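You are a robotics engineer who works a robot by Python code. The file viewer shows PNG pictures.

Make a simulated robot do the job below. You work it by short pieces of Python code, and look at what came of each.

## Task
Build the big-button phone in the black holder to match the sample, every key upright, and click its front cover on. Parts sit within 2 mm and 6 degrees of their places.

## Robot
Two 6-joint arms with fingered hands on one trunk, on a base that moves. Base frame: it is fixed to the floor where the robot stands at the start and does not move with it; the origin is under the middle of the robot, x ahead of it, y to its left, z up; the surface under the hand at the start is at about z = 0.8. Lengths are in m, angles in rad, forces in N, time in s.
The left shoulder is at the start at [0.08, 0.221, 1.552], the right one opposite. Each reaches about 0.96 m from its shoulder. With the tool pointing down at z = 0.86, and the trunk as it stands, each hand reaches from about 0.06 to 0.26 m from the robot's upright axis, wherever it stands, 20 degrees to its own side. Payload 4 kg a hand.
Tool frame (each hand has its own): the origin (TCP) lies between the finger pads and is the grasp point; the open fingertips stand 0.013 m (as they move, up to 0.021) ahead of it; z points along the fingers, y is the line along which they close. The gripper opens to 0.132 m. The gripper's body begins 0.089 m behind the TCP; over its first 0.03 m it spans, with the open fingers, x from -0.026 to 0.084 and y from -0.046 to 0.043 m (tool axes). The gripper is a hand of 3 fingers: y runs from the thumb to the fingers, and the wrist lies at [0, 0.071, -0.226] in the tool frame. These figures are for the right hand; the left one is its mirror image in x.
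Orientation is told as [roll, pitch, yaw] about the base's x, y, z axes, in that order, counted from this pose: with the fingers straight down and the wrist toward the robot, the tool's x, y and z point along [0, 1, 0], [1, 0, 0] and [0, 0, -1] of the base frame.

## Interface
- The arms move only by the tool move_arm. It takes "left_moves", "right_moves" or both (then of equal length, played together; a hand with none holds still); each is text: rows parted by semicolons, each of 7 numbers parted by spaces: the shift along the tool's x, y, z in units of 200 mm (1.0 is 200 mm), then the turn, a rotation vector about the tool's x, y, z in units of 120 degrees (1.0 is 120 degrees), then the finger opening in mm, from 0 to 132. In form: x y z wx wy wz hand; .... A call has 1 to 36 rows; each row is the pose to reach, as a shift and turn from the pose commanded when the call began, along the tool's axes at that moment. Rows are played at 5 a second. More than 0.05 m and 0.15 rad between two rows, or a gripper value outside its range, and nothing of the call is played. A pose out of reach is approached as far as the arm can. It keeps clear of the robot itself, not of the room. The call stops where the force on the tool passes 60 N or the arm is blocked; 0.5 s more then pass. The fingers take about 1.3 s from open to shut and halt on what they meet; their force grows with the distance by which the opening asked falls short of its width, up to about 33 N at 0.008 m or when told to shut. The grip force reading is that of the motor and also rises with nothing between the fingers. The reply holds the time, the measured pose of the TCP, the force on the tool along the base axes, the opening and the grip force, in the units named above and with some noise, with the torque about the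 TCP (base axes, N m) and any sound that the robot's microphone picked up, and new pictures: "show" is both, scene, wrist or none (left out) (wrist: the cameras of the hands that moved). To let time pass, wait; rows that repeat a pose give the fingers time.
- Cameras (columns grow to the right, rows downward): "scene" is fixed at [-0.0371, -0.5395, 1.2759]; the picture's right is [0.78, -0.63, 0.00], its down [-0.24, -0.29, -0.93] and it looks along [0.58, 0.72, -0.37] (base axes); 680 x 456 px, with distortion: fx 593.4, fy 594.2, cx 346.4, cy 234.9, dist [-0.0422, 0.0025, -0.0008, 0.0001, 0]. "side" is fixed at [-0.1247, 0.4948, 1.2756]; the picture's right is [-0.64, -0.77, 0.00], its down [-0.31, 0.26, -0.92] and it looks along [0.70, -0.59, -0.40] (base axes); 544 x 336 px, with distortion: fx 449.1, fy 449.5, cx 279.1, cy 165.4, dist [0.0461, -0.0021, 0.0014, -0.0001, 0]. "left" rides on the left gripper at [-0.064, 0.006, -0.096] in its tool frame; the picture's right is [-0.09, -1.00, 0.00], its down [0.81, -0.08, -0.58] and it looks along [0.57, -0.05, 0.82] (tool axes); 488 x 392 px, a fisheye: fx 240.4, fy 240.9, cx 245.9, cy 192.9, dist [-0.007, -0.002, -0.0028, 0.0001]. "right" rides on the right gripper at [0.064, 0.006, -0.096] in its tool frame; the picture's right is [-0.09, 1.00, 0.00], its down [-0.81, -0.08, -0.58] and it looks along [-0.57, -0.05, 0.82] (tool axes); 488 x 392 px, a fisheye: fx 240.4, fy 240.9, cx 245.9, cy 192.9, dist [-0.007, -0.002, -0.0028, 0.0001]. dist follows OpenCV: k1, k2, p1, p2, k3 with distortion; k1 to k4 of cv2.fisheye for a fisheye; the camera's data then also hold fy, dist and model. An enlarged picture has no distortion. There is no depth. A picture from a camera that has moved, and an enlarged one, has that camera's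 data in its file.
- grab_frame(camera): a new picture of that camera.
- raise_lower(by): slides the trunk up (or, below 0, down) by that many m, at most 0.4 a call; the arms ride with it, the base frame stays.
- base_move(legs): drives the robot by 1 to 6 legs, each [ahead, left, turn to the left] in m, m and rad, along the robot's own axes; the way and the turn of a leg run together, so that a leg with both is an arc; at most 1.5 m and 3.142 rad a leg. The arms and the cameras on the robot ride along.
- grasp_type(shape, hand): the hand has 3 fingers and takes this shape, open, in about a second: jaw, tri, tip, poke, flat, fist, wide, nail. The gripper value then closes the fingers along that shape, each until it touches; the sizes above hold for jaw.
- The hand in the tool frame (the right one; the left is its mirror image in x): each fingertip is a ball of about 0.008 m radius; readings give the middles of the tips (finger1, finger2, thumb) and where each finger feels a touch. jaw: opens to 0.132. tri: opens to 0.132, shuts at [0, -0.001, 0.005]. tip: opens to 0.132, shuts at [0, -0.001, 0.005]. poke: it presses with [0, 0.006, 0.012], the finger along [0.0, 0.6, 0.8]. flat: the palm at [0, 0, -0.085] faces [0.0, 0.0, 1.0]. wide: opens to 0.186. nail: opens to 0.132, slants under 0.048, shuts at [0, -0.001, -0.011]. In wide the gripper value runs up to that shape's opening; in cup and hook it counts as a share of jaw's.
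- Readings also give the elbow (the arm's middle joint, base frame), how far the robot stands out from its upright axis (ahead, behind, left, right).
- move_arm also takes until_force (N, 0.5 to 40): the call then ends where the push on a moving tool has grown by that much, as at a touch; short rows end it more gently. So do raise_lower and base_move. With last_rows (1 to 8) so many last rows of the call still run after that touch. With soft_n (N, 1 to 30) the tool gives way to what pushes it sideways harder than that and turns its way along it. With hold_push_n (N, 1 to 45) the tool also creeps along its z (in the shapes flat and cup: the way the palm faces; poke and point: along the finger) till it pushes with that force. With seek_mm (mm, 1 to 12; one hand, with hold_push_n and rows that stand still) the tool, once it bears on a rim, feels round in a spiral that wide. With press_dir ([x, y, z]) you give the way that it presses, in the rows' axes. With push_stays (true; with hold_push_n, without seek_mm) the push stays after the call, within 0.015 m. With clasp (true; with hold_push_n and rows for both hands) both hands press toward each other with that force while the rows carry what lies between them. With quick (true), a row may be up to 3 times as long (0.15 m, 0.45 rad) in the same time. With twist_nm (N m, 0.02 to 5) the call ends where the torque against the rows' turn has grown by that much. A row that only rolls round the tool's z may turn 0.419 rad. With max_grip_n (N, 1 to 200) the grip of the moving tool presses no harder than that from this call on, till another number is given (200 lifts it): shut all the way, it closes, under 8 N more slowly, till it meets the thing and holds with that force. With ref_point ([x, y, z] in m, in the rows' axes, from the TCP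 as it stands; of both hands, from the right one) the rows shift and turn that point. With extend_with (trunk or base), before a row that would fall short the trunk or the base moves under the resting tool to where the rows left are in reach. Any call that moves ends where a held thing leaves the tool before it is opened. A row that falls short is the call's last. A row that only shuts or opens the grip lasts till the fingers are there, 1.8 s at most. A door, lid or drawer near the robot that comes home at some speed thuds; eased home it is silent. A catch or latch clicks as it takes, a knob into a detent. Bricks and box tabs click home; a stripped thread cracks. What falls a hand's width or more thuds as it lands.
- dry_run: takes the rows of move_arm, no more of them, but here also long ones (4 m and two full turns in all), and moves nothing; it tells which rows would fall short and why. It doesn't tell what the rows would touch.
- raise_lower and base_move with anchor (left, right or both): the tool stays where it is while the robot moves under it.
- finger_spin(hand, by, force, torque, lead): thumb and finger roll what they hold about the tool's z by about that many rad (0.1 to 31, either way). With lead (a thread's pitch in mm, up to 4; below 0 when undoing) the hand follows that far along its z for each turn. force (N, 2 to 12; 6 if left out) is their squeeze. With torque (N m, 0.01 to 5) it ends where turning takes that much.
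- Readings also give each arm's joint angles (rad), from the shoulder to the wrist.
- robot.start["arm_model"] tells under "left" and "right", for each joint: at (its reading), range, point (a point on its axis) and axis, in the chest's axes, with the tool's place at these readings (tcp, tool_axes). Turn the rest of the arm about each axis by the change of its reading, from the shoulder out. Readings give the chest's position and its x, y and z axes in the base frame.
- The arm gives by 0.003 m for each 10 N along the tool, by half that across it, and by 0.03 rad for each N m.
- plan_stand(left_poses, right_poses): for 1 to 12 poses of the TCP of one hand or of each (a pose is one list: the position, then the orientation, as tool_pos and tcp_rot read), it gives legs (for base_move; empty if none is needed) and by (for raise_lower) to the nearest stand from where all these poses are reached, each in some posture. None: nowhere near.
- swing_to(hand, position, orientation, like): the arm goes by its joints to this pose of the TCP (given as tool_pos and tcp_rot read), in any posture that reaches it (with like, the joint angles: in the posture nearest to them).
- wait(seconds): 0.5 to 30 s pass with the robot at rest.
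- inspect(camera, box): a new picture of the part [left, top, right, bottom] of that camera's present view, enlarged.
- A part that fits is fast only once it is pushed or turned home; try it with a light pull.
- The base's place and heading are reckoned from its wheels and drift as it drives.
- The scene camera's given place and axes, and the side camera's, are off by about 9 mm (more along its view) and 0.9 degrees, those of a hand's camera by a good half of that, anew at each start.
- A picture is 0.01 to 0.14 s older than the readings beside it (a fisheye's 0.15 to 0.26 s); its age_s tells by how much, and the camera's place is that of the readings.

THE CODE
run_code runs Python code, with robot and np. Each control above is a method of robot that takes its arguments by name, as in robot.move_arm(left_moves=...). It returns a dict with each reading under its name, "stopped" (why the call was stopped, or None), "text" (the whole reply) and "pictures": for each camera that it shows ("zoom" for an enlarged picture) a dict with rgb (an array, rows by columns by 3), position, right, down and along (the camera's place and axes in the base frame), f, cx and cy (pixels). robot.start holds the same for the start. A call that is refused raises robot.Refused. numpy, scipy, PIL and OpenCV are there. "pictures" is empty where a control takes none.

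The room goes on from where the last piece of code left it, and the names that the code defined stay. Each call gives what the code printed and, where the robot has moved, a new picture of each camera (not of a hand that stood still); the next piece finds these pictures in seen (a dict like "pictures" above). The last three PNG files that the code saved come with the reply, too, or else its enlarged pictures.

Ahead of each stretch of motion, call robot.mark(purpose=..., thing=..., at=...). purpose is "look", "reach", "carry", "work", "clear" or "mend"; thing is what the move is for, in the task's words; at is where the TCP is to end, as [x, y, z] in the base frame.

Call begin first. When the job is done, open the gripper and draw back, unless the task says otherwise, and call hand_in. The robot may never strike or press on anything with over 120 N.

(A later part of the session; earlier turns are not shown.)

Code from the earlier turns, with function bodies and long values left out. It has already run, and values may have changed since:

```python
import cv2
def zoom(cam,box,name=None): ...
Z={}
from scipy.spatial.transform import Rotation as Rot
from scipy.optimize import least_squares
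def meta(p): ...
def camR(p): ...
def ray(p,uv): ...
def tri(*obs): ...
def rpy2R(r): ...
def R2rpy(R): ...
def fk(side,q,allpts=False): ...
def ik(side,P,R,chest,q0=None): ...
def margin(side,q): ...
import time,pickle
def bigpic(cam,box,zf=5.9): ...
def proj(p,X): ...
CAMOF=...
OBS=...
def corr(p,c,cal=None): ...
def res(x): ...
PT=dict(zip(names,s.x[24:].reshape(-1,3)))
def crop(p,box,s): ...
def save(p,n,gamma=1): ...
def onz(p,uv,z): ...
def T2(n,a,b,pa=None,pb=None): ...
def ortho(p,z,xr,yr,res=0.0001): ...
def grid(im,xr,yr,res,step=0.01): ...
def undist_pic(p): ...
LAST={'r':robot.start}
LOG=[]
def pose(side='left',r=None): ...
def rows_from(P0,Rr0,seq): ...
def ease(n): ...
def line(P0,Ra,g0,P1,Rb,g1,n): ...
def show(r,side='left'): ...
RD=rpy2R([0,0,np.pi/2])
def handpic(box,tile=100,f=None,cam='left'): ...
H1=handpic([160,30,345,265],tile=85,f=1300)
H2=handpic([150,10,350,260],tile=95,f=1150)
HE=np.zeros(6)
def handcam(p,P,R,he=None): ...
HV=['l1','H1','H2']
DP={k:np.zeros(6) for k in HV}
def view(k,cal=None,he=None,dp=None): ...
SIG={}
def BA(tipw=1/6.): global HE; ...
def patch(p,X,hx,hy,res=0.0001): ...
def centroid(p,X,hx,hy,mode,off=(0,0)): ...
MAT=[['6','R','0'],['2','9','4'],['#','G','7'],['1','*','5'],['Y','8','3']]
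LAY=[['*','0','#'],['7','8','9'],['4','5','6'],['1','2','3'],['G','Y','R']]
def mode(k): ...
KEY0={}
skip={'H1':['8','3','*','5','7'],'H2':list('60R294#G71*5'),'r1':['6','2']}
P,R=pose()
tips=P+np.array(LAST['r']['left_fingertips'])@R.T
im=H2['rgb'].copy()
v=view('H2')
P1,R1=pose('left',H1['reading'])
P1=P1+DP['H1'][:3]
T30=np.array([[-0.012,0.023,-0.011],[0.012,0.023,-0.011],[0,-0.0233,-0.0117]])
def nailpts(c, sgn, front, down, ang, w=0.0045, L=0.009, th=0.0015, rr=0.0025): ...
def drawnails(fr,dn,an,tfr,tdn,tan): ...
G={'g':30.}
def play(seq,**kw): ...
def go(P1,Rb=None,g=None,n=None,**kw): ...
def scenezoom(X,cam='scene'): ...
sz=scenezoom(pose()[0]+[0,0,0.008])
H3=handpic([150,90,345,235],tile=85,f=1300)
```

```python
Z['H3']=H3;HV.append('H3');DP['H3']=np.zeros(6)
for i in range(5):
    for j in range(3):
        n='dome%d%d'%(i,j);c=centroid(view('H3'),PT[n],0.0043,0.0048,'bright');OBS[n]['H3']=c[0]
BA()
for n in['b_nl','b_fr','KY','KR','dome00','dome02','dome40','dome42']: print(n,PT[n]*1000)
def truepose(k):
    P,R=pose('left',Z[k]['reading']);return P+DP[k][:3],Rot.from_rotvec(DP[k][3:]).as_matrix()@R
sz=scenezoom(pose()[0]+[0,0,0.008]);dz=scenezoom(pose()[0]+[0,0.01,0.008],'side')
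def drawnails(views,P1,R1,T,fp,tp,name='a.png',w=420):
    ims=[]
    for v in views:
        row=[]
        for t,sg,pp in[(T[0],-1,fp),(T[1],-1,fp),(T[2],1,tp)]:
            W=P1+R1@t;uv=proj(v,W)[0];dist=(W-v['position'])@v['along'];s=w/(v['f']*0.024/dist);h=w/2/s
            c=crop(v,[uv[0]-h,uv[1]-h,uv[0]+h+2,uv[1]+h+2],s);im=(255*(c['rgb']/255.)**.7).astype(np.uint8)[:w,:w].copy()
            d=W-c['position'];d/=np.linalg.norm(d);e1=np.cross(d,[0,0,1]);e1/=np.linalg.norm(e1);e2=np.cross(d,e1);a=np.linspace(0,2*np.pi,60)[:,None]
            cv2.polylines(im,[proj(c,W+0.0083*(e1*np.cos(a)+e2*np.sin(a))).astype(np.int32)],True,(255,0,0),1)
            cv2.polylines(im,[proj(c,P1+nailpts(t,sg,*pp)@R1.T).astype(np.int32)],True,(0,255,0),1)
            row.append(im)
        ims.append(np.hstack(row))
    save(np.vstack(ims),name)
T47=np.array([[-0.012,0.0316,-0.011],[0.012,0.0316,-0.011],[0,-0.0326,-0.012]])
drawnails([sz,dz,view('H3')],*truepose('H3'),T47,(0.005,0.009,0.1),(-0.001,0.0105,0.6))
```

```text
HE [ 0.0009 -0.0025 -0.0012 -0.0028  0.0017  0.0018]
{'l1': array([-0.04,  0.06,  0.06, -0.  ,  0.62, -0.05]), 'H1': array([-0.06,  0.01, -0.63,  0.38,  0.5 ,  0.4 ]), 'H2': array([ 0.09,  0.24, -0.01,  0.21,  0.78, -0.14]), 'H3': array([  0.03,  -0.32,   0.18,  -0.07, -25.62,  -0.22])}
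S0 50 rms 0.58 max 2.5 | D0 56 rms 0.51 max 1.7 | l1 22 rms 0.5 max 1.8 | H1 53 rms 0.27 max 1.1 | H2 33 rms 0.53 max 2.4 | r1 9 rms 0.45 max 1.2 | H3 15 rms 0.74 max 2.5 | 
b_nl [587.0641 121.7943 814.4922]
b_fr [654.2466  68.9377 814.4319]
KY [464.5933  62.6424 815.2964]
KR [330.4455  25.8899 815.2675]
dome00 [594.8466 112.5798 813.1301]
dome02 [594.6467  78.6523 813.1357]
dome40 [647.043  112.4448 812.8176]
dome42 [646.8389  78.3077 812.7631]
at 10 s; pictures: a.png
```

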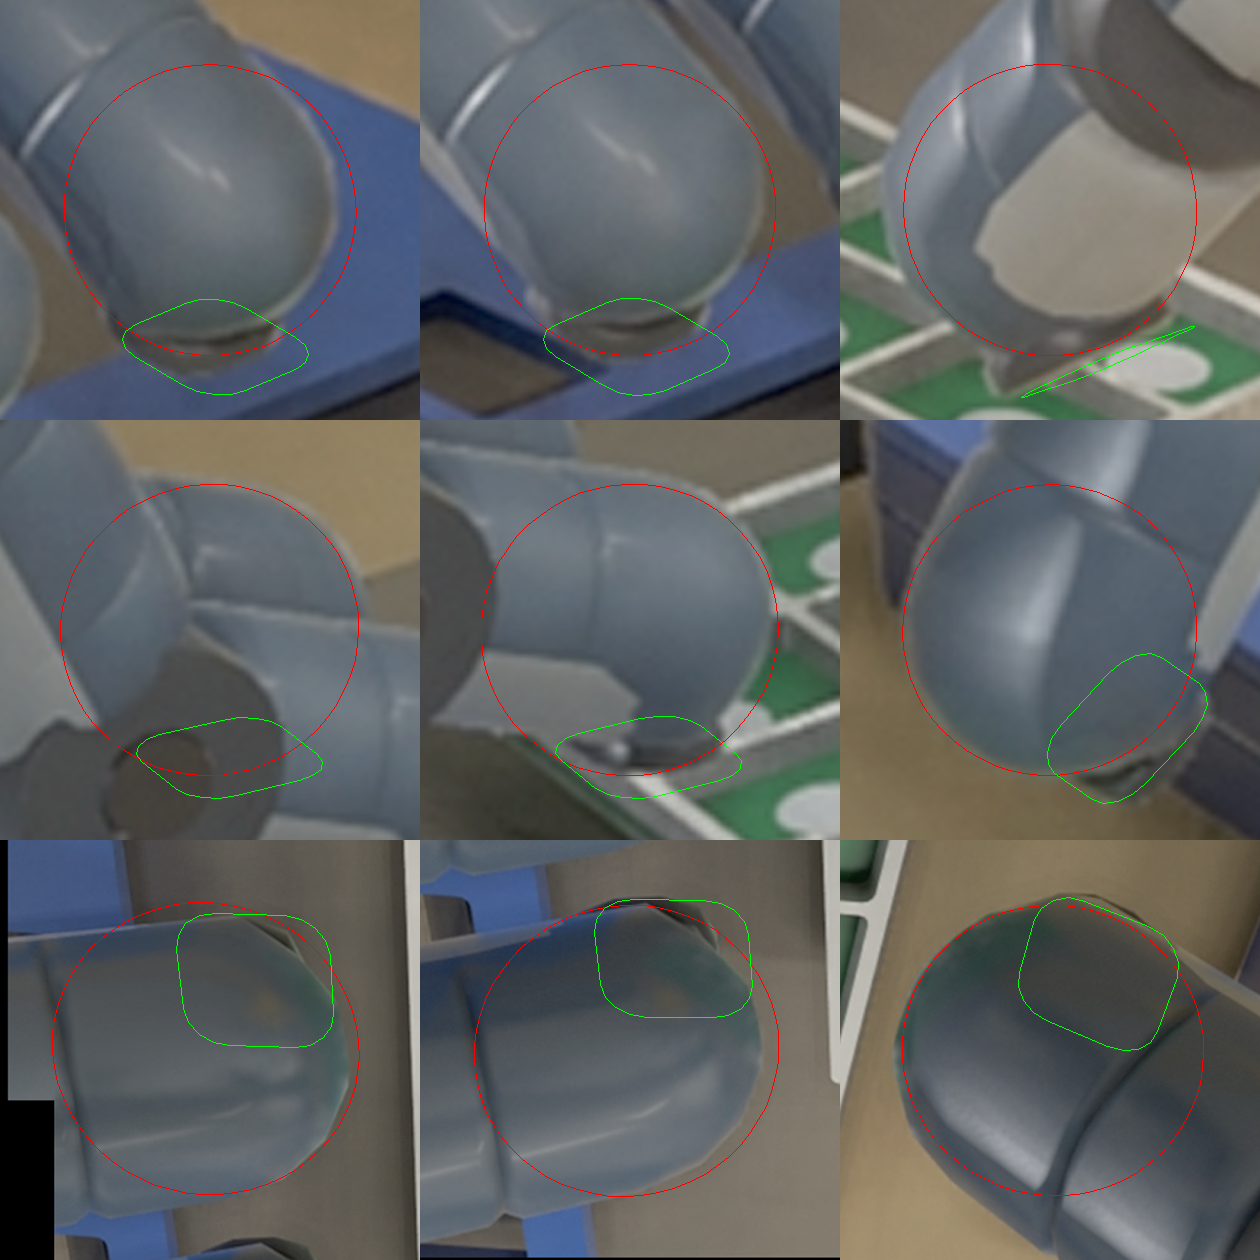

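```python
from scipy import ndimage as ndi
def blob(p,X,h=0.006,area=(22e-6,34e-6)):
    X=np.array(X,float);im,A,B=patch(p,X,h,h+0.001);g=cv2.GaussianBlur(im[...,2]-0*im[...,1],(0,0),1)
    c=g[g.shape[0]//2-8:g.shape[0]//2+8,g.shape[1]//2-8:g.shape[1]//2+8];hi=np.median(c);lo=np.percentile(g,35)
    if hi-lo<30: return None
    lab,n=ndi.label(g>(hi+lo)/2);l=lab[g.shape[0]//2,g.shape[1]//2]
    if l==0: return None
    m=lab==l;a=m.sum()*1e-8
    if not area[0]<a<area[1]: return None
    Y=X+[A[m].mean(),B[m].mean(),0];return proj(p,Y)[0],Y-X,a
DP['H3'][:]=0
for i in range(5):
    for j in range(3):
        n='dome%d%d'%(i,j)
        for v in['H1','H2','H3','l1']:
            c=blob(view(v),PT[n])
            if c is None: OBS[n].pop(v,None);print(n,v,'none');continue
            if j==1: print(n,v,np.round(c[0]-OBS[n][v],1),round(c[2]*1e6,1),np.round(c[1]*1000,2))
            OBS[n][v]=c[0]
BA()
for n in['b_nl','b_fr','KY','KR','dome00','dome02','dome40','dome42']: print(n,PT[n]*1000)
```

```text
dome00 H3 none
dome01 H1 [-0. -0.] 30.2 [0.04 0.04 0.  ]
dome01 H2 [-0. -0.] 29.7 [0.11 0.04 0.  ]
dome01 H3 none
dome01 l1 [-0.  0.] 30.4 [0.04 0.1  0.  ]
dome02 H3 none
dome10 H3 none
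dome11 H1 [-0. -0.] 30.0 [0.   0.03 0.  ]
dome11 H2 [-0. -0.] 29.9 [-0.03  0.    0.  ]
dome11 H3 none
dome11 l1 [-0.  0.] 30.8 [-0.02 -0.02  0.  ]
dome12 H3 none
dome20 H3 none
dome21 H1 [0. 0.] 30.0 [0.01 0.01 0.  ]
dome21 H2 [-0. -0.] 29.7 [ 0.   -0.01  0.  ]
dome21 H3 none
dome21 l1 [-0.  0.] 30.8 [-0.   -0.01  0.  ]
dome22 H3 none
dome30 H3 none
dome31 H1 [-0. -0.] 30.2 [0.02 0.01 0.  ]
dome31 H2 [ 0. -0.] 29.8 [-0.   -0.01  0.  ]
dome31 H3 none
dome31 l1 [-0. -0.] 31.0 [ 0.02 -0.01  0.  ]
dome32 H3 none
dome40 H3 none
dome41 H1 [-0. -0.] 30.3 [-0.05  0.06  0.  ]
dome41 H2 [-0.  -0.1] 30.1 [-0.07  0.02  0.  ]
dome41 H3 none
dome41 l1 [-0.  0.] 31.2 [-0.05 -0.02  0.  ]
dome42 H3 none
HE [ 0.0005 -0.0021 -0.0006 -0.0042  0.004   0.0009]
{'l1': array([-0.04,  0.04,  0.04, -0.09,  0.28, -0.62]), 'H1': array([-0.  , -0.02, -0.73,  0.21,  0.01,  0.45]), 'H2': array([ 0.04,  0.03,  0.21, -0.01,  0.41,  0.03]), 'H3': array([-0.,  0.,  0.,  0.,  0.,  0.])}
S0 50 rms 0.57 max 2.5 | D0 56 rms 0.51 max 1.7 | l1 22 rms 0.44 max 1.7 | H1 53 rms 0.22 max 1.0 | H2 33 rms 0.46 max 2.5 | r1 9 rms 0.46 max 1.3 | 
b_nl [587.5485 121.3137 814.993 ]
b_fr [654.6     68.7907 814.9359]
KY [465.4778  62.0738 815.7898]
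KR [331.7018  25.1019 815.7819]
dome00 [595.3862 112.2375 813.5957]
dome02 [595.2454  78.2281 813.5869]
dome40 [647.3345 112.1279 813.6104]
dome42 [647.2149  78.1089 813.6033]
at 10 s; pictures: none, as the robot has not moved
```

```python
v=view('H3');im=H3['rgb'].copy()
for i in range(5):
    for j in range(3):
        cv2.circle(im,tuple(int(a) for a in proj(v,PT['dome%d%d'%(i,j)])[0]),4,(255,0,0),-1)
for n in['b_nl','b_nr','b_fl','b_fr']: cv2.circle(im,tuple(int(a) for a in proj(v,PT[n])[0]),4,(255,0,0),-1)
save(cv2.resize(im,None,fx=.7,fy=.7),'a.png')
print(meta({k:x for k,x in H3.items() if k!='reading'}));print(v['position'],v['along'])
for n in['dome00','dome21','dome42']: print(blob(v,PT[n],area=(0,1)))
```

```text
{'position': array([0.6856, 0.1031, 0.9207]), 'right': array([ 0.0926, -0.9957,  0.0015]), 'down': array([-0.8139, -0.0748,  0.5761]), 'along': array([-0.5736, -0.0546, -0.8174]), 'f': 1300, 'cx': 590.789695234888, 'cy': 633.4405416842997, 'age_s': 0.249, 'rgb': (881, 1203, 3), 'cam': 'left'}
[0.6865 0.102  0.9205] [-0.5776 -0.0582 -0.8143]
None
None
None
at 10 s; pictures: a.png
```

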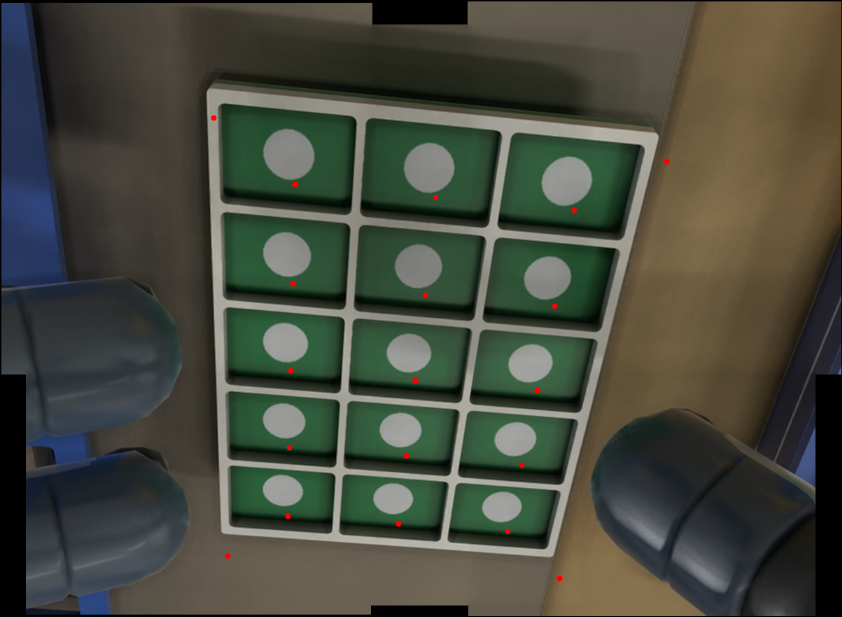

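```python
def domes(v,pts,d0=(0,0,0)):
    out={}
    for n,X in pts.items():
        c=blob(v,np.array(X)+d0)
        if c is not None: out[n]=c[0]
    return out
DM={n:PT[n] for n in PT if n.startswith('dome')}
def pnp(v,pts,obs,P0,R0_,wrot=0):
    ns=list(obs);X=np.array([pts[n] for n in ns]);U=np.array([obs[n] for n in ns])
    def f(x): return np.r_[(proj(handcam(v,P0+x[:3],Rot.from_rotvec(x[3:]).as_matrix()@R0_),X)-U).ravel(),wrot*x[3:]]
    s=least_squares(f,np.zeros(6),x_scale=.001);return s.x,np.sqrt(np.mean(s.fun**2))
H3b=handpic([150,90,345,235],tile=85,f=1300)
for H in(H3,H3b):
    v=handcam(H,*pose())
    for d0 in[(0.0035,0.0007,0),(0,0,0)]:
        o=domes(v,DM,d0)
        if len(o)>5: x,e=pnp(H,DM,o,*pose());print(d0,len(o),x*1000,e)
print(H3b['position'],H3b['age_s'])
```

```text
(0.0035, 0.0007, 0) 15 [-2.625  -1.1452  2.7717  0.6108  1.0978  1.8592] 0.11817086402813731
(0.0035, 0.0007, 0) 15 [-2.6251 -1.1455  2.7683  0.5767  1.1591  1.8857] 0.1143992664495052
[0.6856 0.1031 0.9207] 0.249
at 10 s; pictures: 104_zoom.png, 105_zoom.png, 106_zoom.png
```

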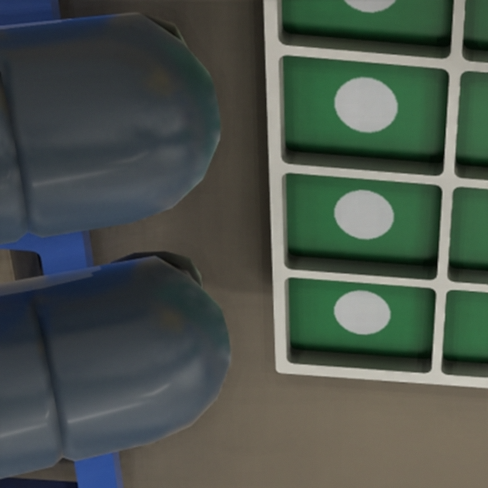

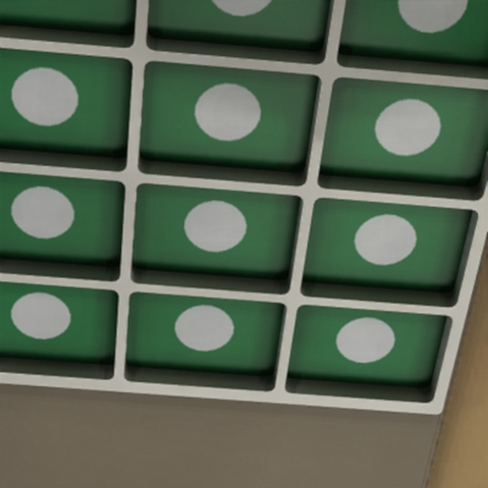

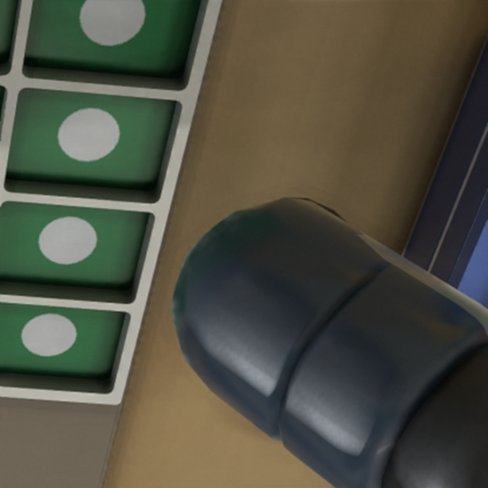

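```python
time.sleep(0.6)
r=robot.grab_frame(camera='left');print(r['pictures']['left']['position'],r['pictures']['left']['age_s'])
def one(box=(185,100,310,225)):
    p=robot.inspect(camera='left',box=list(box))['pictures']['zoom'];p['reading']=LAST['r'];return p
H=one();v=handcam(H,*pose())
for d0 in[(0.0035,0.0007,0),(0,0,0)]:
    o=domes(v,DM,d0)
    if len(o)>5: x,e=pnp(H,DM,o,*pose());print(d0,len(o),x*1000,e)
```

```text
[0.6856 0.1031 0.9207] 0.249
(0.0035, 0.0007, 0) 15 [-2.6064 -1.1572  2.808   0.5676  0.608   1.7109] 0.08199357955610288
at 10 s; pictures: 108_zoom.png
```

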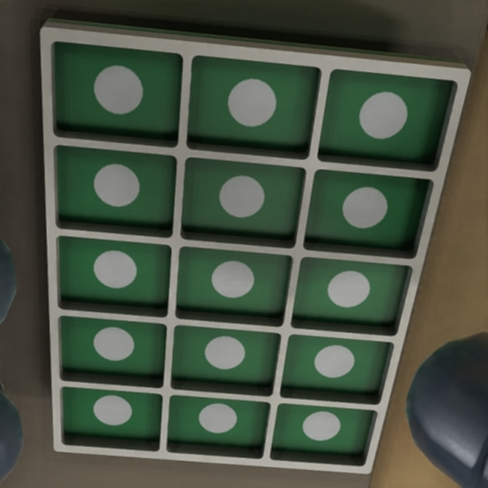

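```python
r=robot.wait(seconds=0.5);LAST['r']=r;show(r)
H=one();v=handcam(H,*pose())
for d0 in[(0.0035,0.0007,0),(0,0,0)]:
    o=domes(v,DM,d0)
    if len(o)>5: x,e=pnp(H,DM,o,*pose());print(d0,len(o),x*1000,e)
print(H['position'],H['age_s'])
```

```text
t 10.1 stopped None | pos [0.6227, 0.0983, 0.824] rot [0.002, 0.001, 1.569] F [-0.2, -0.3, -0.1] w 0.0476 gf 0.1
   tips [[-0.012, 0.0312, -0.0107], [0.0118, 0.0319, -0.0112], [-0.0002, -0.0329, -0.0121]] {}
(0.0035, 0.0007, 0) 15 [-1.9359 -1.0416  0.4318  0.3068 -1.4333  1.6585] 0.09713018299100565
(0, 0, 0) 15 [-1.9321 -1.0443  0.4366  0.5377 -1.4464  1.6975] 0.09208670195353429
[0.6856 0.1031 0.9207] 0.227
at 10 s; pictures: scene, side, 110_zoom.png
```

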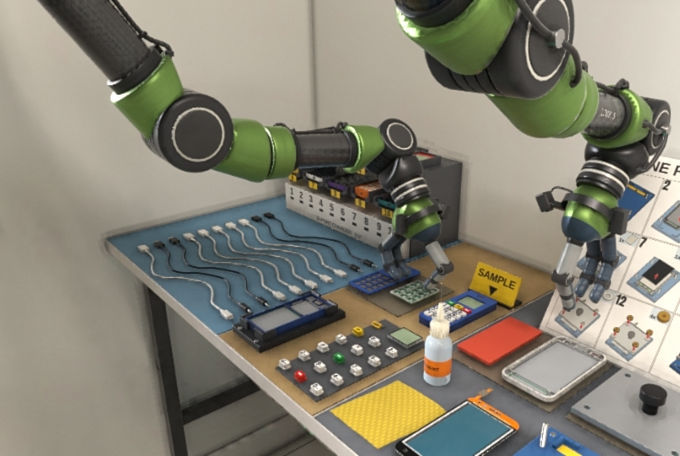

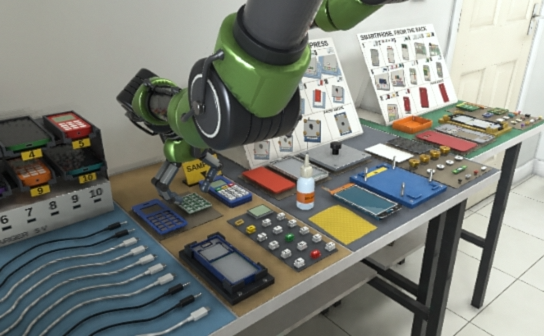

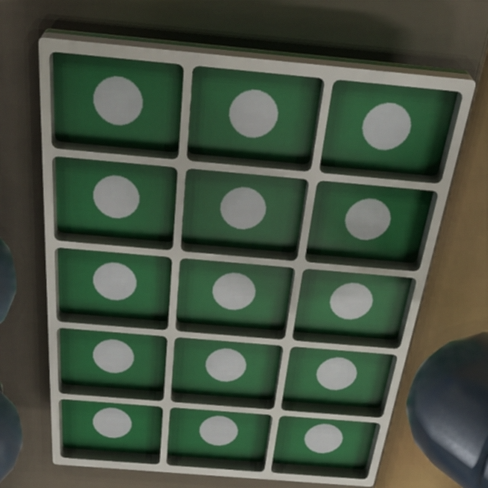

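```python
H3=handpic([150,90,345,235],tile=85,f=1300);Z['H3']=H3
o=domes(handcam(H3,*pose()),DM,(0.0015,0.0007,0));x,e=pnp(H3,DM,o,*pose());print(x*1000,e);DP['H3']=x
sz=scenezoom(pose()[0]+[0,0,0.008]);dz=scenezoom(pose()[0]+[0,0.01,0.008],'side')
drawnails([sz,dz,view('H3')],*truepose('H3'),T47,(0.004,0.0085,0.15),(-0.001,0.0105,0.6))
```

```text
[-1.9517 -1.0335  0.3981  0.7049 -0.8355  1.7145] 0.12967850000804496
at 10 s; pictures: a.png
```

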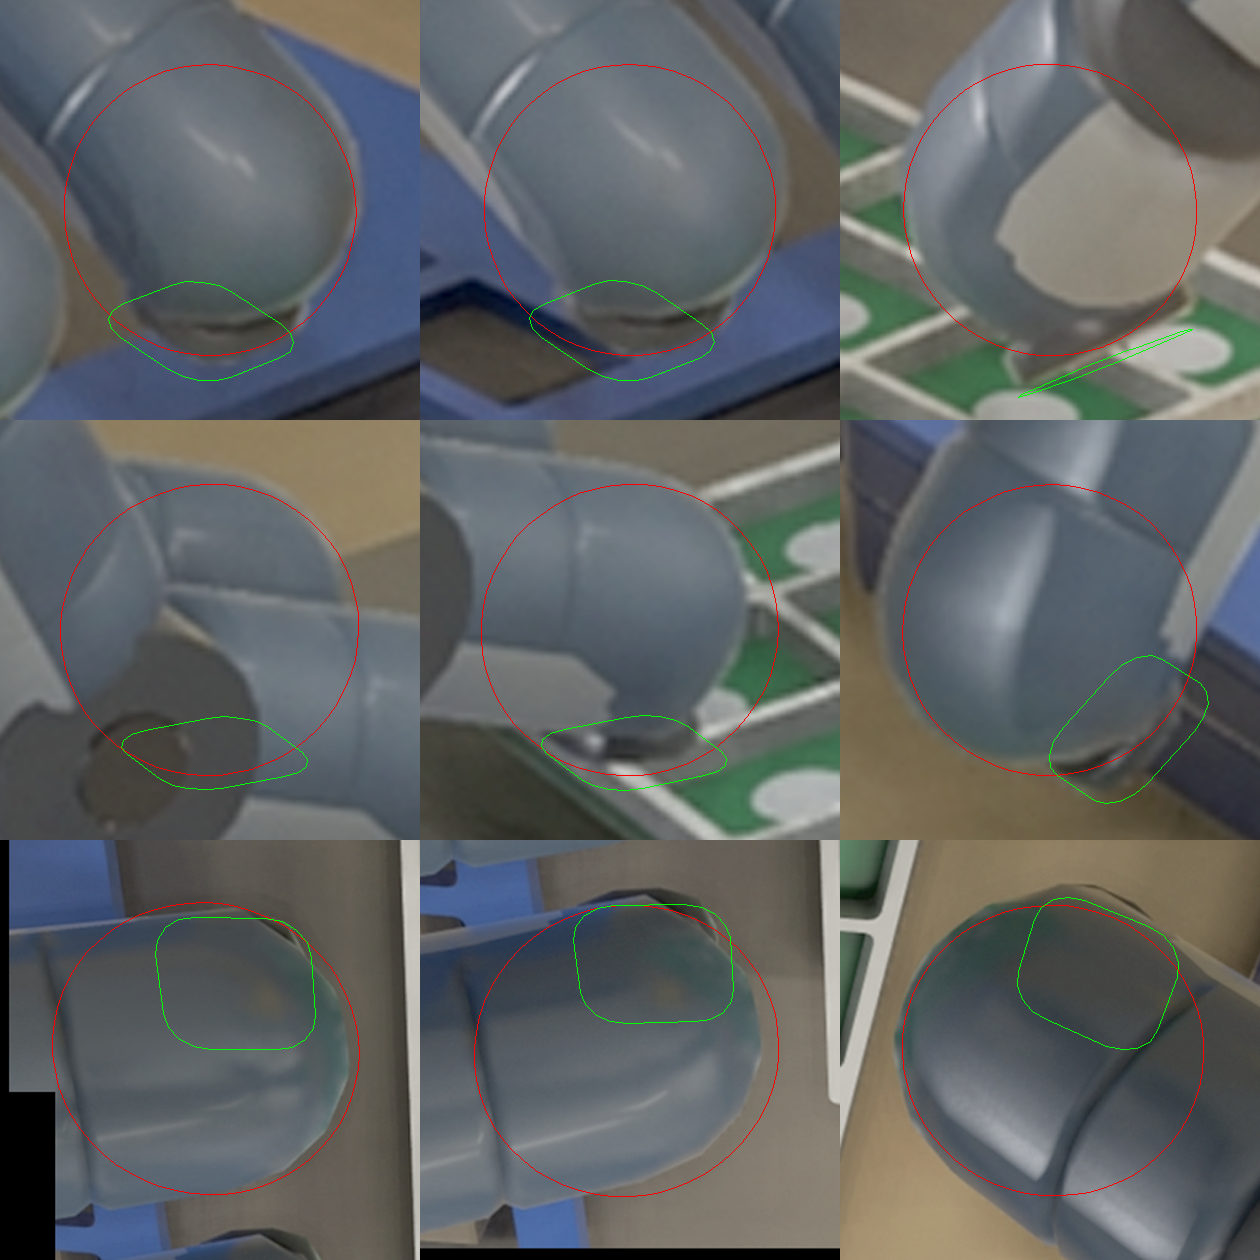

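```python
HE[:3]+=np.array([0.001,-0.0007,0.0006])
CUR={}
x,e=pnp(H3,DM,o,*pose());P,R=pose();CUR.update(P=P+x[:3],R=Rot.from_rotvec(x[3:]).as_matrix()@R);print(CUR['P'],R2rpy(CUR['R']))
def report(r):
    LAST['r']=r;P,R=pose()
    print('t %.1f stop=%s read-est mm %s mrad %s F %s w %.1f gf %.1f'%(r['t'],r['stopped'],np.round((P-CUR['P'])*1000,1),np.round(Rot.from_matrix(R@CUR['R'].T).as_rotvec()*1000),r['left_wrist_force'],r['left_grip_width']*1000,r['left_gripper_force']))
    extra=[l for l in r['text'].split('\n') if any(w in l for w in('touch','sound','hear','click','thud','slip','feel'))]
    if extra: print('   ',extra)
def play(seq,**kw):
    Pa,Ra=pose()
    r=robot.move_arm(left_moves=rows_from(CUR['P'],CUR['R'],seq),**kw);G['g']=seq[-1][2];LAST['r']=r
    if r['stopped']:
        Pb,Rb=pose();CUR.update(P=CUR['P']+Pb-Pa,R=Rb@Ra.T@CUR['R'])
    else: CUR.update(P=np.array(seq[-1][0],float),R=seq[-1][1])
    LOG.append((dict(CUR),r));report(r);return r
def nrows(d,a): return int(max(2,np.ceil(d/0.025),np.ceil(a/0.085),np.ceil(np.sqrt(d/0.0012))))
def seg(P0,Ra,g0,P1,Rb,g1,n=None):
    n=n or nrows(np.linalg.norm(np.array(P1)-P0),Rot.from_matrix(Ra.T@Rb).magnitude())
    return line(np.array(P0,float),Ra,g0,P1,Rb,g1,n)
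def go(P1,Rb=None,g=None,n=None,**kw):
    return play(seg(CUR['P'],CUR['R'],G['g'],P1,CUR['R'] if Rb is None else Rb,G['g'] if g is None else g,n),**kw)
def grip(g,**kw): return play([(CUR['P'],CUR['R'],g)],**kw)
def settle():
    LAST['r']=robot.wait(seconds=0.5)
def rotx(a): return Rot.from_rotvec([a,0,0]).as_matrix()
def roty(a): return Rot.from_rotvec([0,a,0]).as_matrix()
def rotz(a): return Rot.from_rotvec([0,0,a]).as_matrix()
RB=rotx(-0.02)@rotz(-0.002)@RD
robot.mark(purpose='reach',thing='keypad board',at=[0.6211,0.0975,0.8112])
r=go([0.6211,0.0975,0.8112],RB,47)
settle()
H=one((175,110,315,250));o=domes(handcam(H,CUR['P'],CUR['R']),DM);x,e=pnp(H,DM,o,CUR['P'],CUR['R']);print(len(o),x*1000,e)
sz=scenezoom(CUR['P']+[0,0,0.006]);save(crop(sz,[130,100,550,340],2.6),'a.png',.8)
dz=scenezoom(CUR['P']+[0,0,0.006],'side');save(crop(dz,[110,70,430,270],3),'b.png',.8)
```

```text
[0.6217 0.098  0.825 ] [0.0012 0.0003 1.5707]
t 11.2 stop=None read-est mm [ 0.4  0.9 -0.3] mrad [ 2. -2.  1.] F [0.0, -0.2, -0.2] w 47.6 gf 0.2
15 [ 0.2238  0.5941  0.4934  3.174  -4.3524  2.0291] 0.11635279302275102
at 12 s; pictures: scene, left, side, a.png, b.png
```

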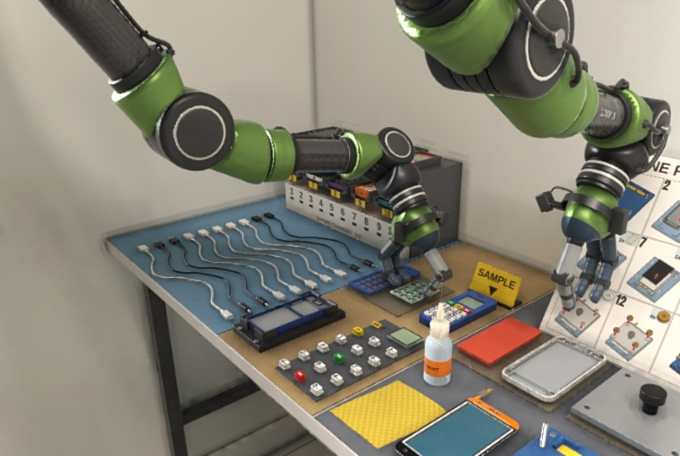

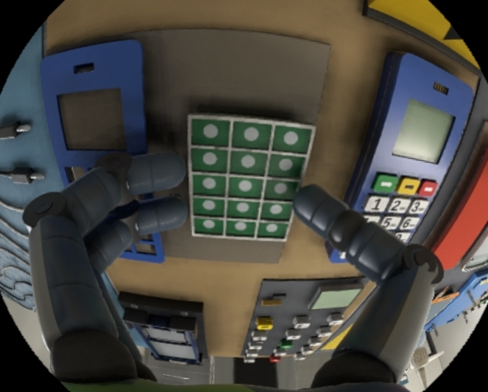

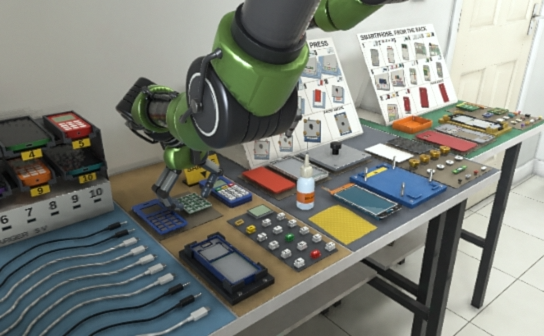

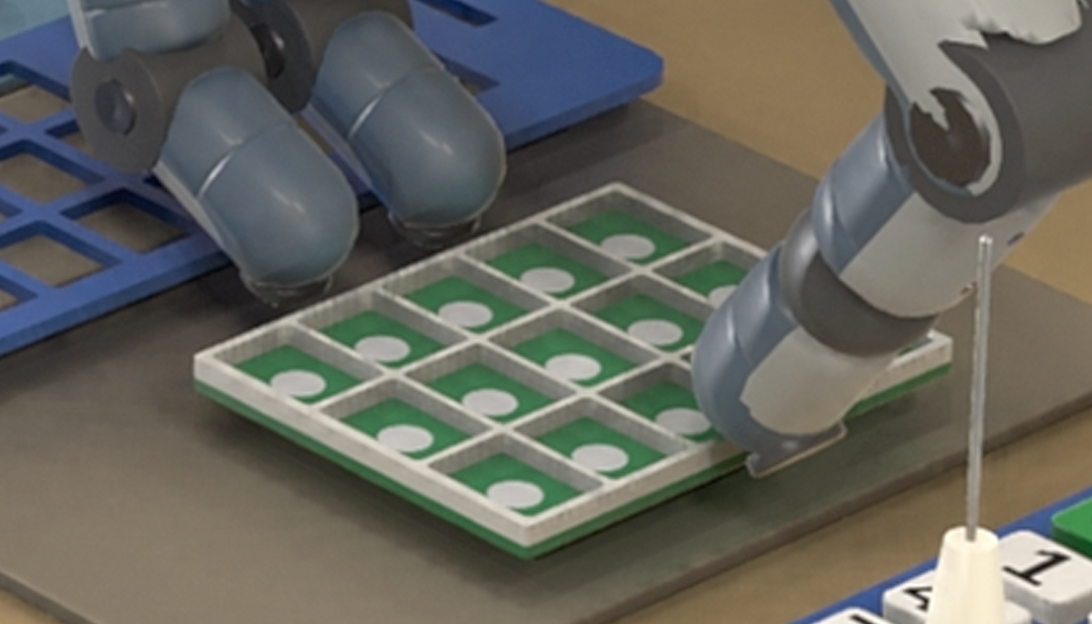

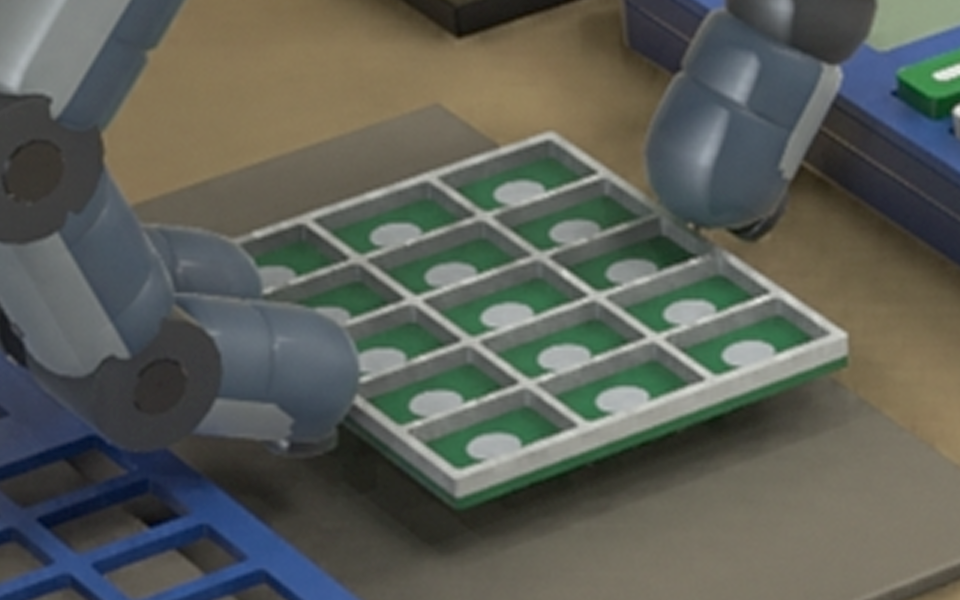

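```python
CUR.update(P=CUR['P']+x[:3],R=Rot.from_rotvec(x[3:]).as_matrix()@CUR['R'])
Hn=handpic([150,130,345,235],tile=85,f=1300)
drawnails([sz,dz,handcam(Hn,CUR['P'],CUR['R'])],CUR['P'],CUR['R'],T47,(0.0037,0.0085,0.15),(-0.001,0.0105,0.6))
```

```text
at 12 s; pictures: a.png
```

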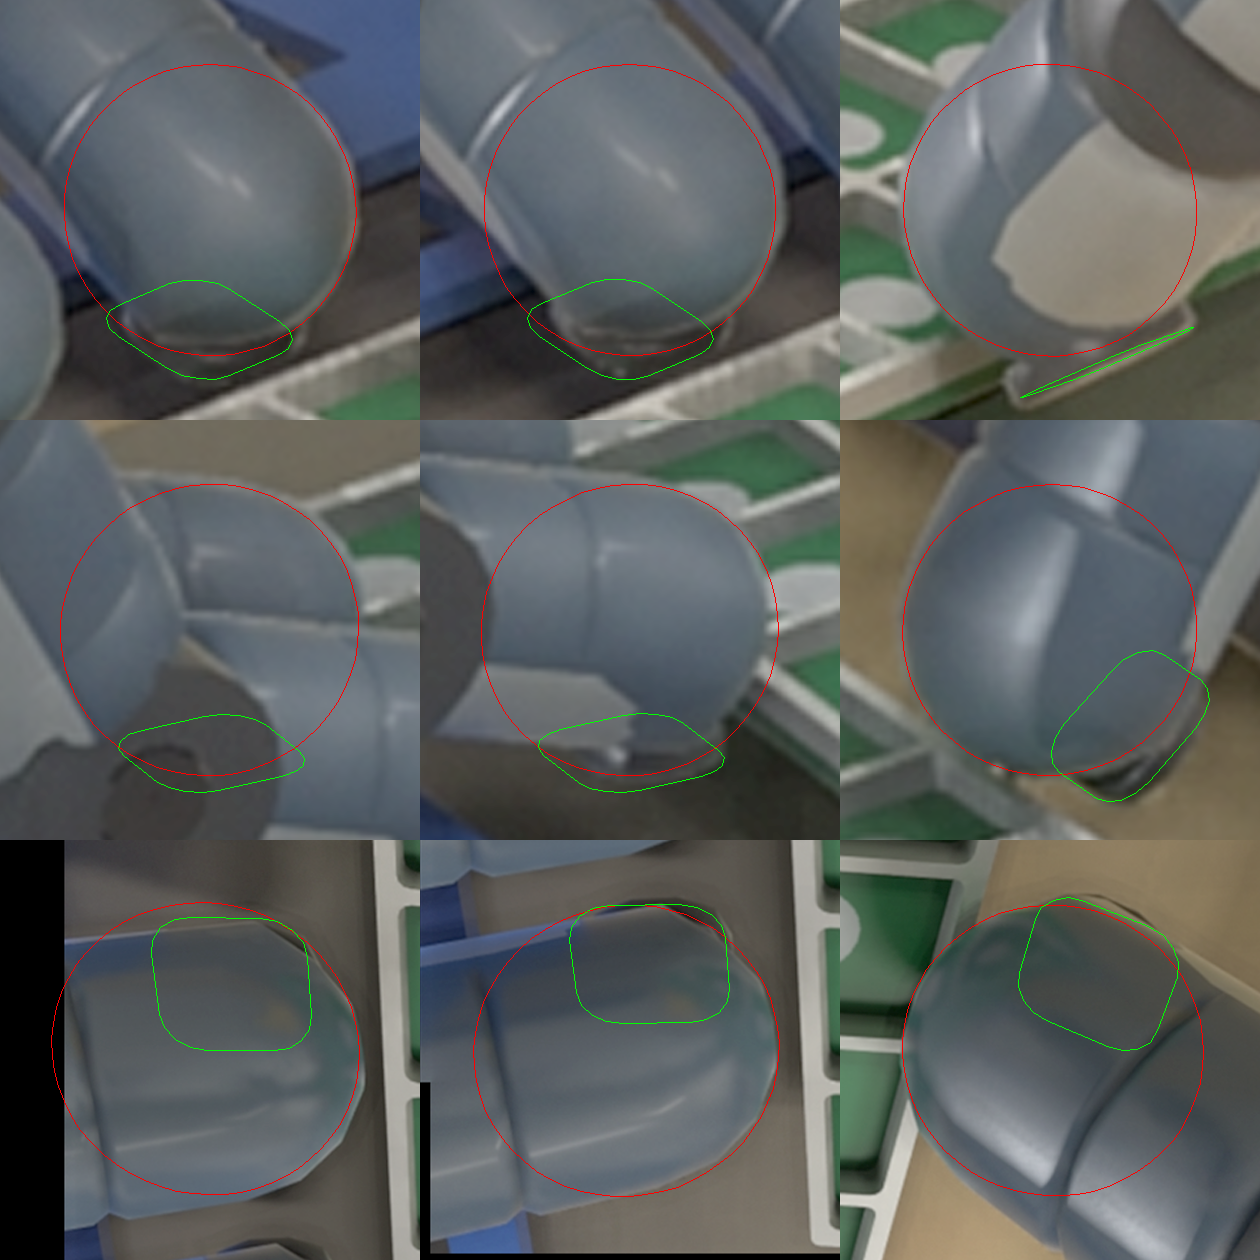

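```python
Pg=CUR['P']+[0,-0.0006,-0.0006]
r=play([(Pg,CUR['R'],44),(Pg,CUR['R'],30)],max_grip_n=5)
settle();print(LAST['r']['text'])
H=one((175,110,315,250));o=domes(handcam(H,CUR['P'],CUR['R']),DM);x,e=pnp(H,DM,o,CUR['P'],CUR['R']);print(len(o),x*1000,e)
sz=scenezoom(CUR['P']+[0,0,0.006]);a=crop(sz,[130,100,550,340],2)['rgb']
dz=scenezoom(CUR['P']+[0,0,0.006],'side');b=crop(dz,[110,80,390,240],3)['rgb']
save(np.vstack([a,b]),'a.png',.8)
```

```text
t 12.7 stop=None read-est mm [ 0.1  0.4 -0.3] mrad [-3.  0. -2.] F [-0.7, -0.2, 3.1] w 38.8 gf 4.7
    ['left_touch: [[-0.0137, 0.0245, -0.0029], [0.0124, 0.0238, -0.0029], [0.0, -0.028, -0.0026]]']
t: 13.2
left_tool_pos: [0.6214, 0.0979, 0.8107]
left_tcp_rot: [-0.004, 0.02, 1.569]
left_wrist_force: [-0.8, -0.9, 2.3]
left_mean force: [-0.21, -0.11, 3.05]
left_torque: [-0.03, -0.04, -0.02]
left_grip_width: 0.0388
left_gripper_force: 5.1
left_shape: nail
left_fingertips: [[-0.0114, 0.0284, -0.0097], [0.0122, 0.0282, -0.01], [-0.0005, -0.0306, -0.0123]]
left_touch: [[-0.0127, 0.0243, -0.003], [0.0129, 0.0237, -0.0027], [-0.0005, -0.0276, -0.002]]
left_joint angles: [-0.089, 0.482, 0.0, 0.935, 0.726, -1.393, 1.531]
left_elbow: [0.2871, 0.2004, 1.1263]
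right_tool_pos: [0.6583, -0.178, 0.9011]
right_tcp_rot: [0.001, 0.003, -0.001]
right_wrist_force: [1.2, -0.5, 0.3]
right_mean force: [-0.31, 0.18, 0.11]
right_torque: [0.03, -0.01, 0.01]
right_grip_width: 0.0315
right_gripper_force: 0.0
right_shape: jaw
right_fingertips: [[0.0118, 0.023, 0.0039], [-0.0115, 0.0233, 0.005], [-0.0007, -0.0237, 0.0039]]
right_joint angles: [-0.066, 0.942, 0.0, 0.375, 0.047, -2.014, 0.07]
right_elbow: [0.4057, -0.1989, 1.2515]
trunk travel left (down, up): [-0.694, 0.146]
robot x, y, heading: [0.0021, 0.0017, -0.003]
stands out: [0.786, 0.29, 0.299, 0.297]
chest position: [0.0055, -0.0003, 1.441]
chest axes: [[1.0, 0.0, -0.0034], [0.0, 1.0, 0.0], [0.0034, 0.0, 1.0]]
14 [-0.1547  0.1243  0.5011 -1.3992 -0.289   2.9347] 0.12671915136419049
at 13 s; pictures: scene, left, side, a.png
```

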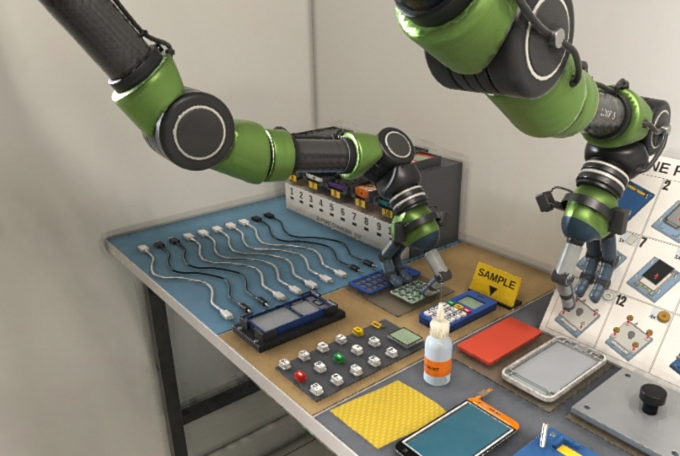

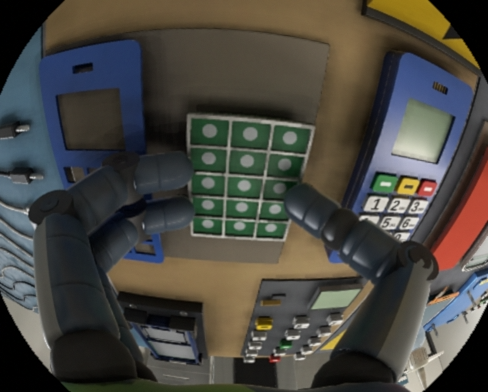

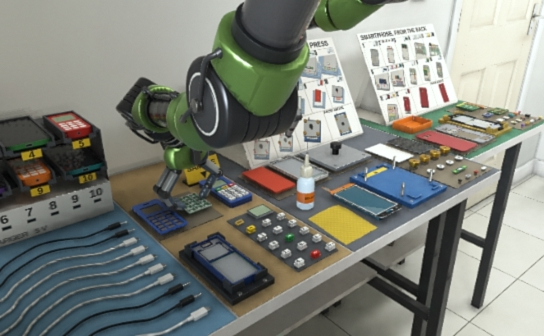

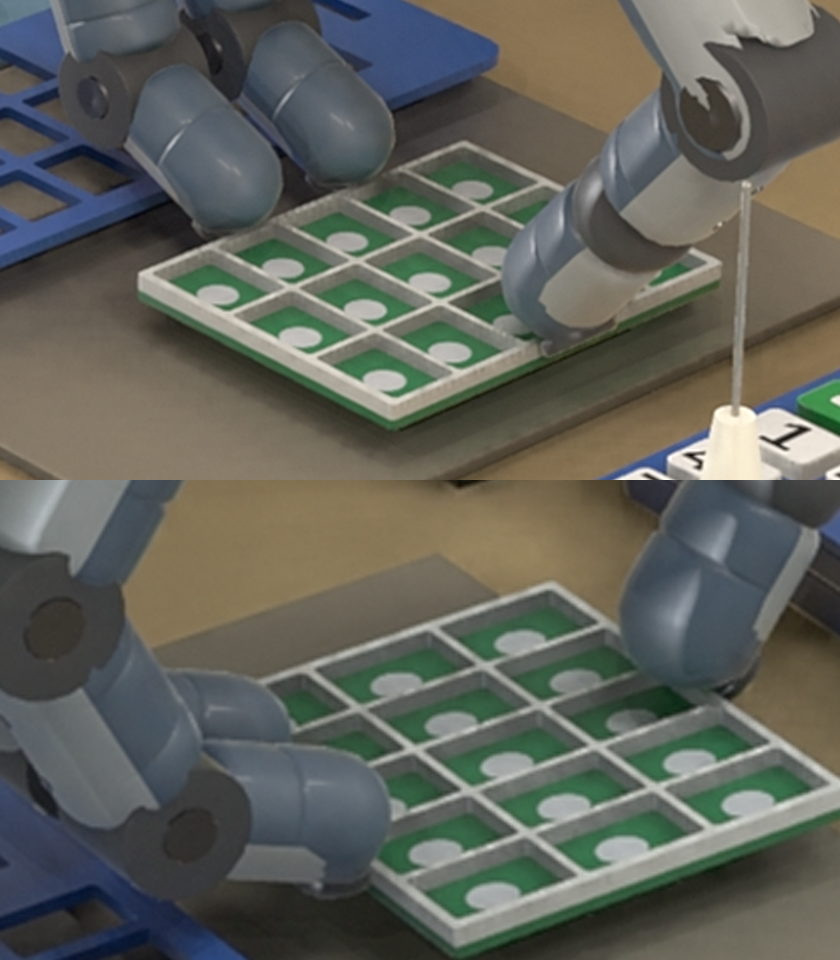

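```python
CUR.update(P=CUR['P']+x[:3],R=Rot.from_rotvec(x[3:]).as_matrix()@CUR['R'])
BOARD_C=np.mean([DM[n] for n in DM],0)
DML={n:rotz(0.0022)@(DM[n]-BOARD_C) for n in DM}
DML={'dome%d%d'%(i,j):np.array([(i-2)*0.013,(1-j)*0.017,0]) for i in range(5) for j in range(3)}
def fitobj(v,pts,obs,P0,R0_):
    ns=list(obs);X=np.array([pts[n] for n in ns]);U=np.array([obs[n] for n in ns])
    f=lambda x:(proj(v,P0+x[:3]+X@(Rot.from_rotvec(x[3:]).as_matrix()@R0_).T)-U).ravel()
    s=least_squares(f,np.zeros(6),x_scale=.001);return P0+s.x[:3],Rot.from_rotvec(s.x[3:]).as_matrix()@R0_,np.sqrt(np.mean(s.fun**2))
def board_pose(v,P0,R0_):
    for it in range(2):
        o=domes(v,{n:P0+R0_@X for n,X in DML.items()})
        if len(o)<6: print('few domes',len(o));return P0,R0_
        P0,R0_,e=fitobj(v,DML,o,P0,R0_)
    print('board',len(o),np.round(P0*1000,2),np.round(Rot.from_matrix(R0_).as_rotvec()*1000,1),round(e,2));return P0,R0_
robot.mark(purpose='carry',thing='keypad board',at=[0.382,0.1635,0.8245])
Pb=CUR['P'].copy()
r=go(CUR['P']+[0,0,0.02]);settle();print(LAST['r']['left_fingertips'],LAST['r'].get('left_touch'))
H=one((175,110,315,250));Pb1,Rb1=board_pose(handcam(H,CUR['P'],CUR['R']),BOARD_C+[0,0,0.0195],np.eye(3))
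sz=scenezoom(CUR['P']+[0,0,0.006]);save(crop(sz,[130,100,550,340],2),'a.png',.8)
```

```text
t 14.6 stop=None read-est mm [ 1.1 -0.9 -2.8] mrad [ 0.  4. -5.] F [-0.3, 0.3, 0.4] w 38.8 gf 4.9
    ['left_touch: [[-0.0132, 0.0244, -0.0031], [0.0129, 0.024, -0.0017], [0.0002, -0.0279, -0.0016]]']
[[-0.0114, 0.0284, -0.0097], [0.0121, 0.0275, -0.011], [-0.0005, -0.0306, -0.0123]] [[-0.0135, 0.0239, -0.0029], [0.0129, 0.0235, -0.003], [0.0006, -0.0279, -0.0021]]
board 15 [621.11  95.22 833.37] [-0.7 14.1 -3. ] 0.96
at 15 s; pictures: scene, left, side, a.png
```

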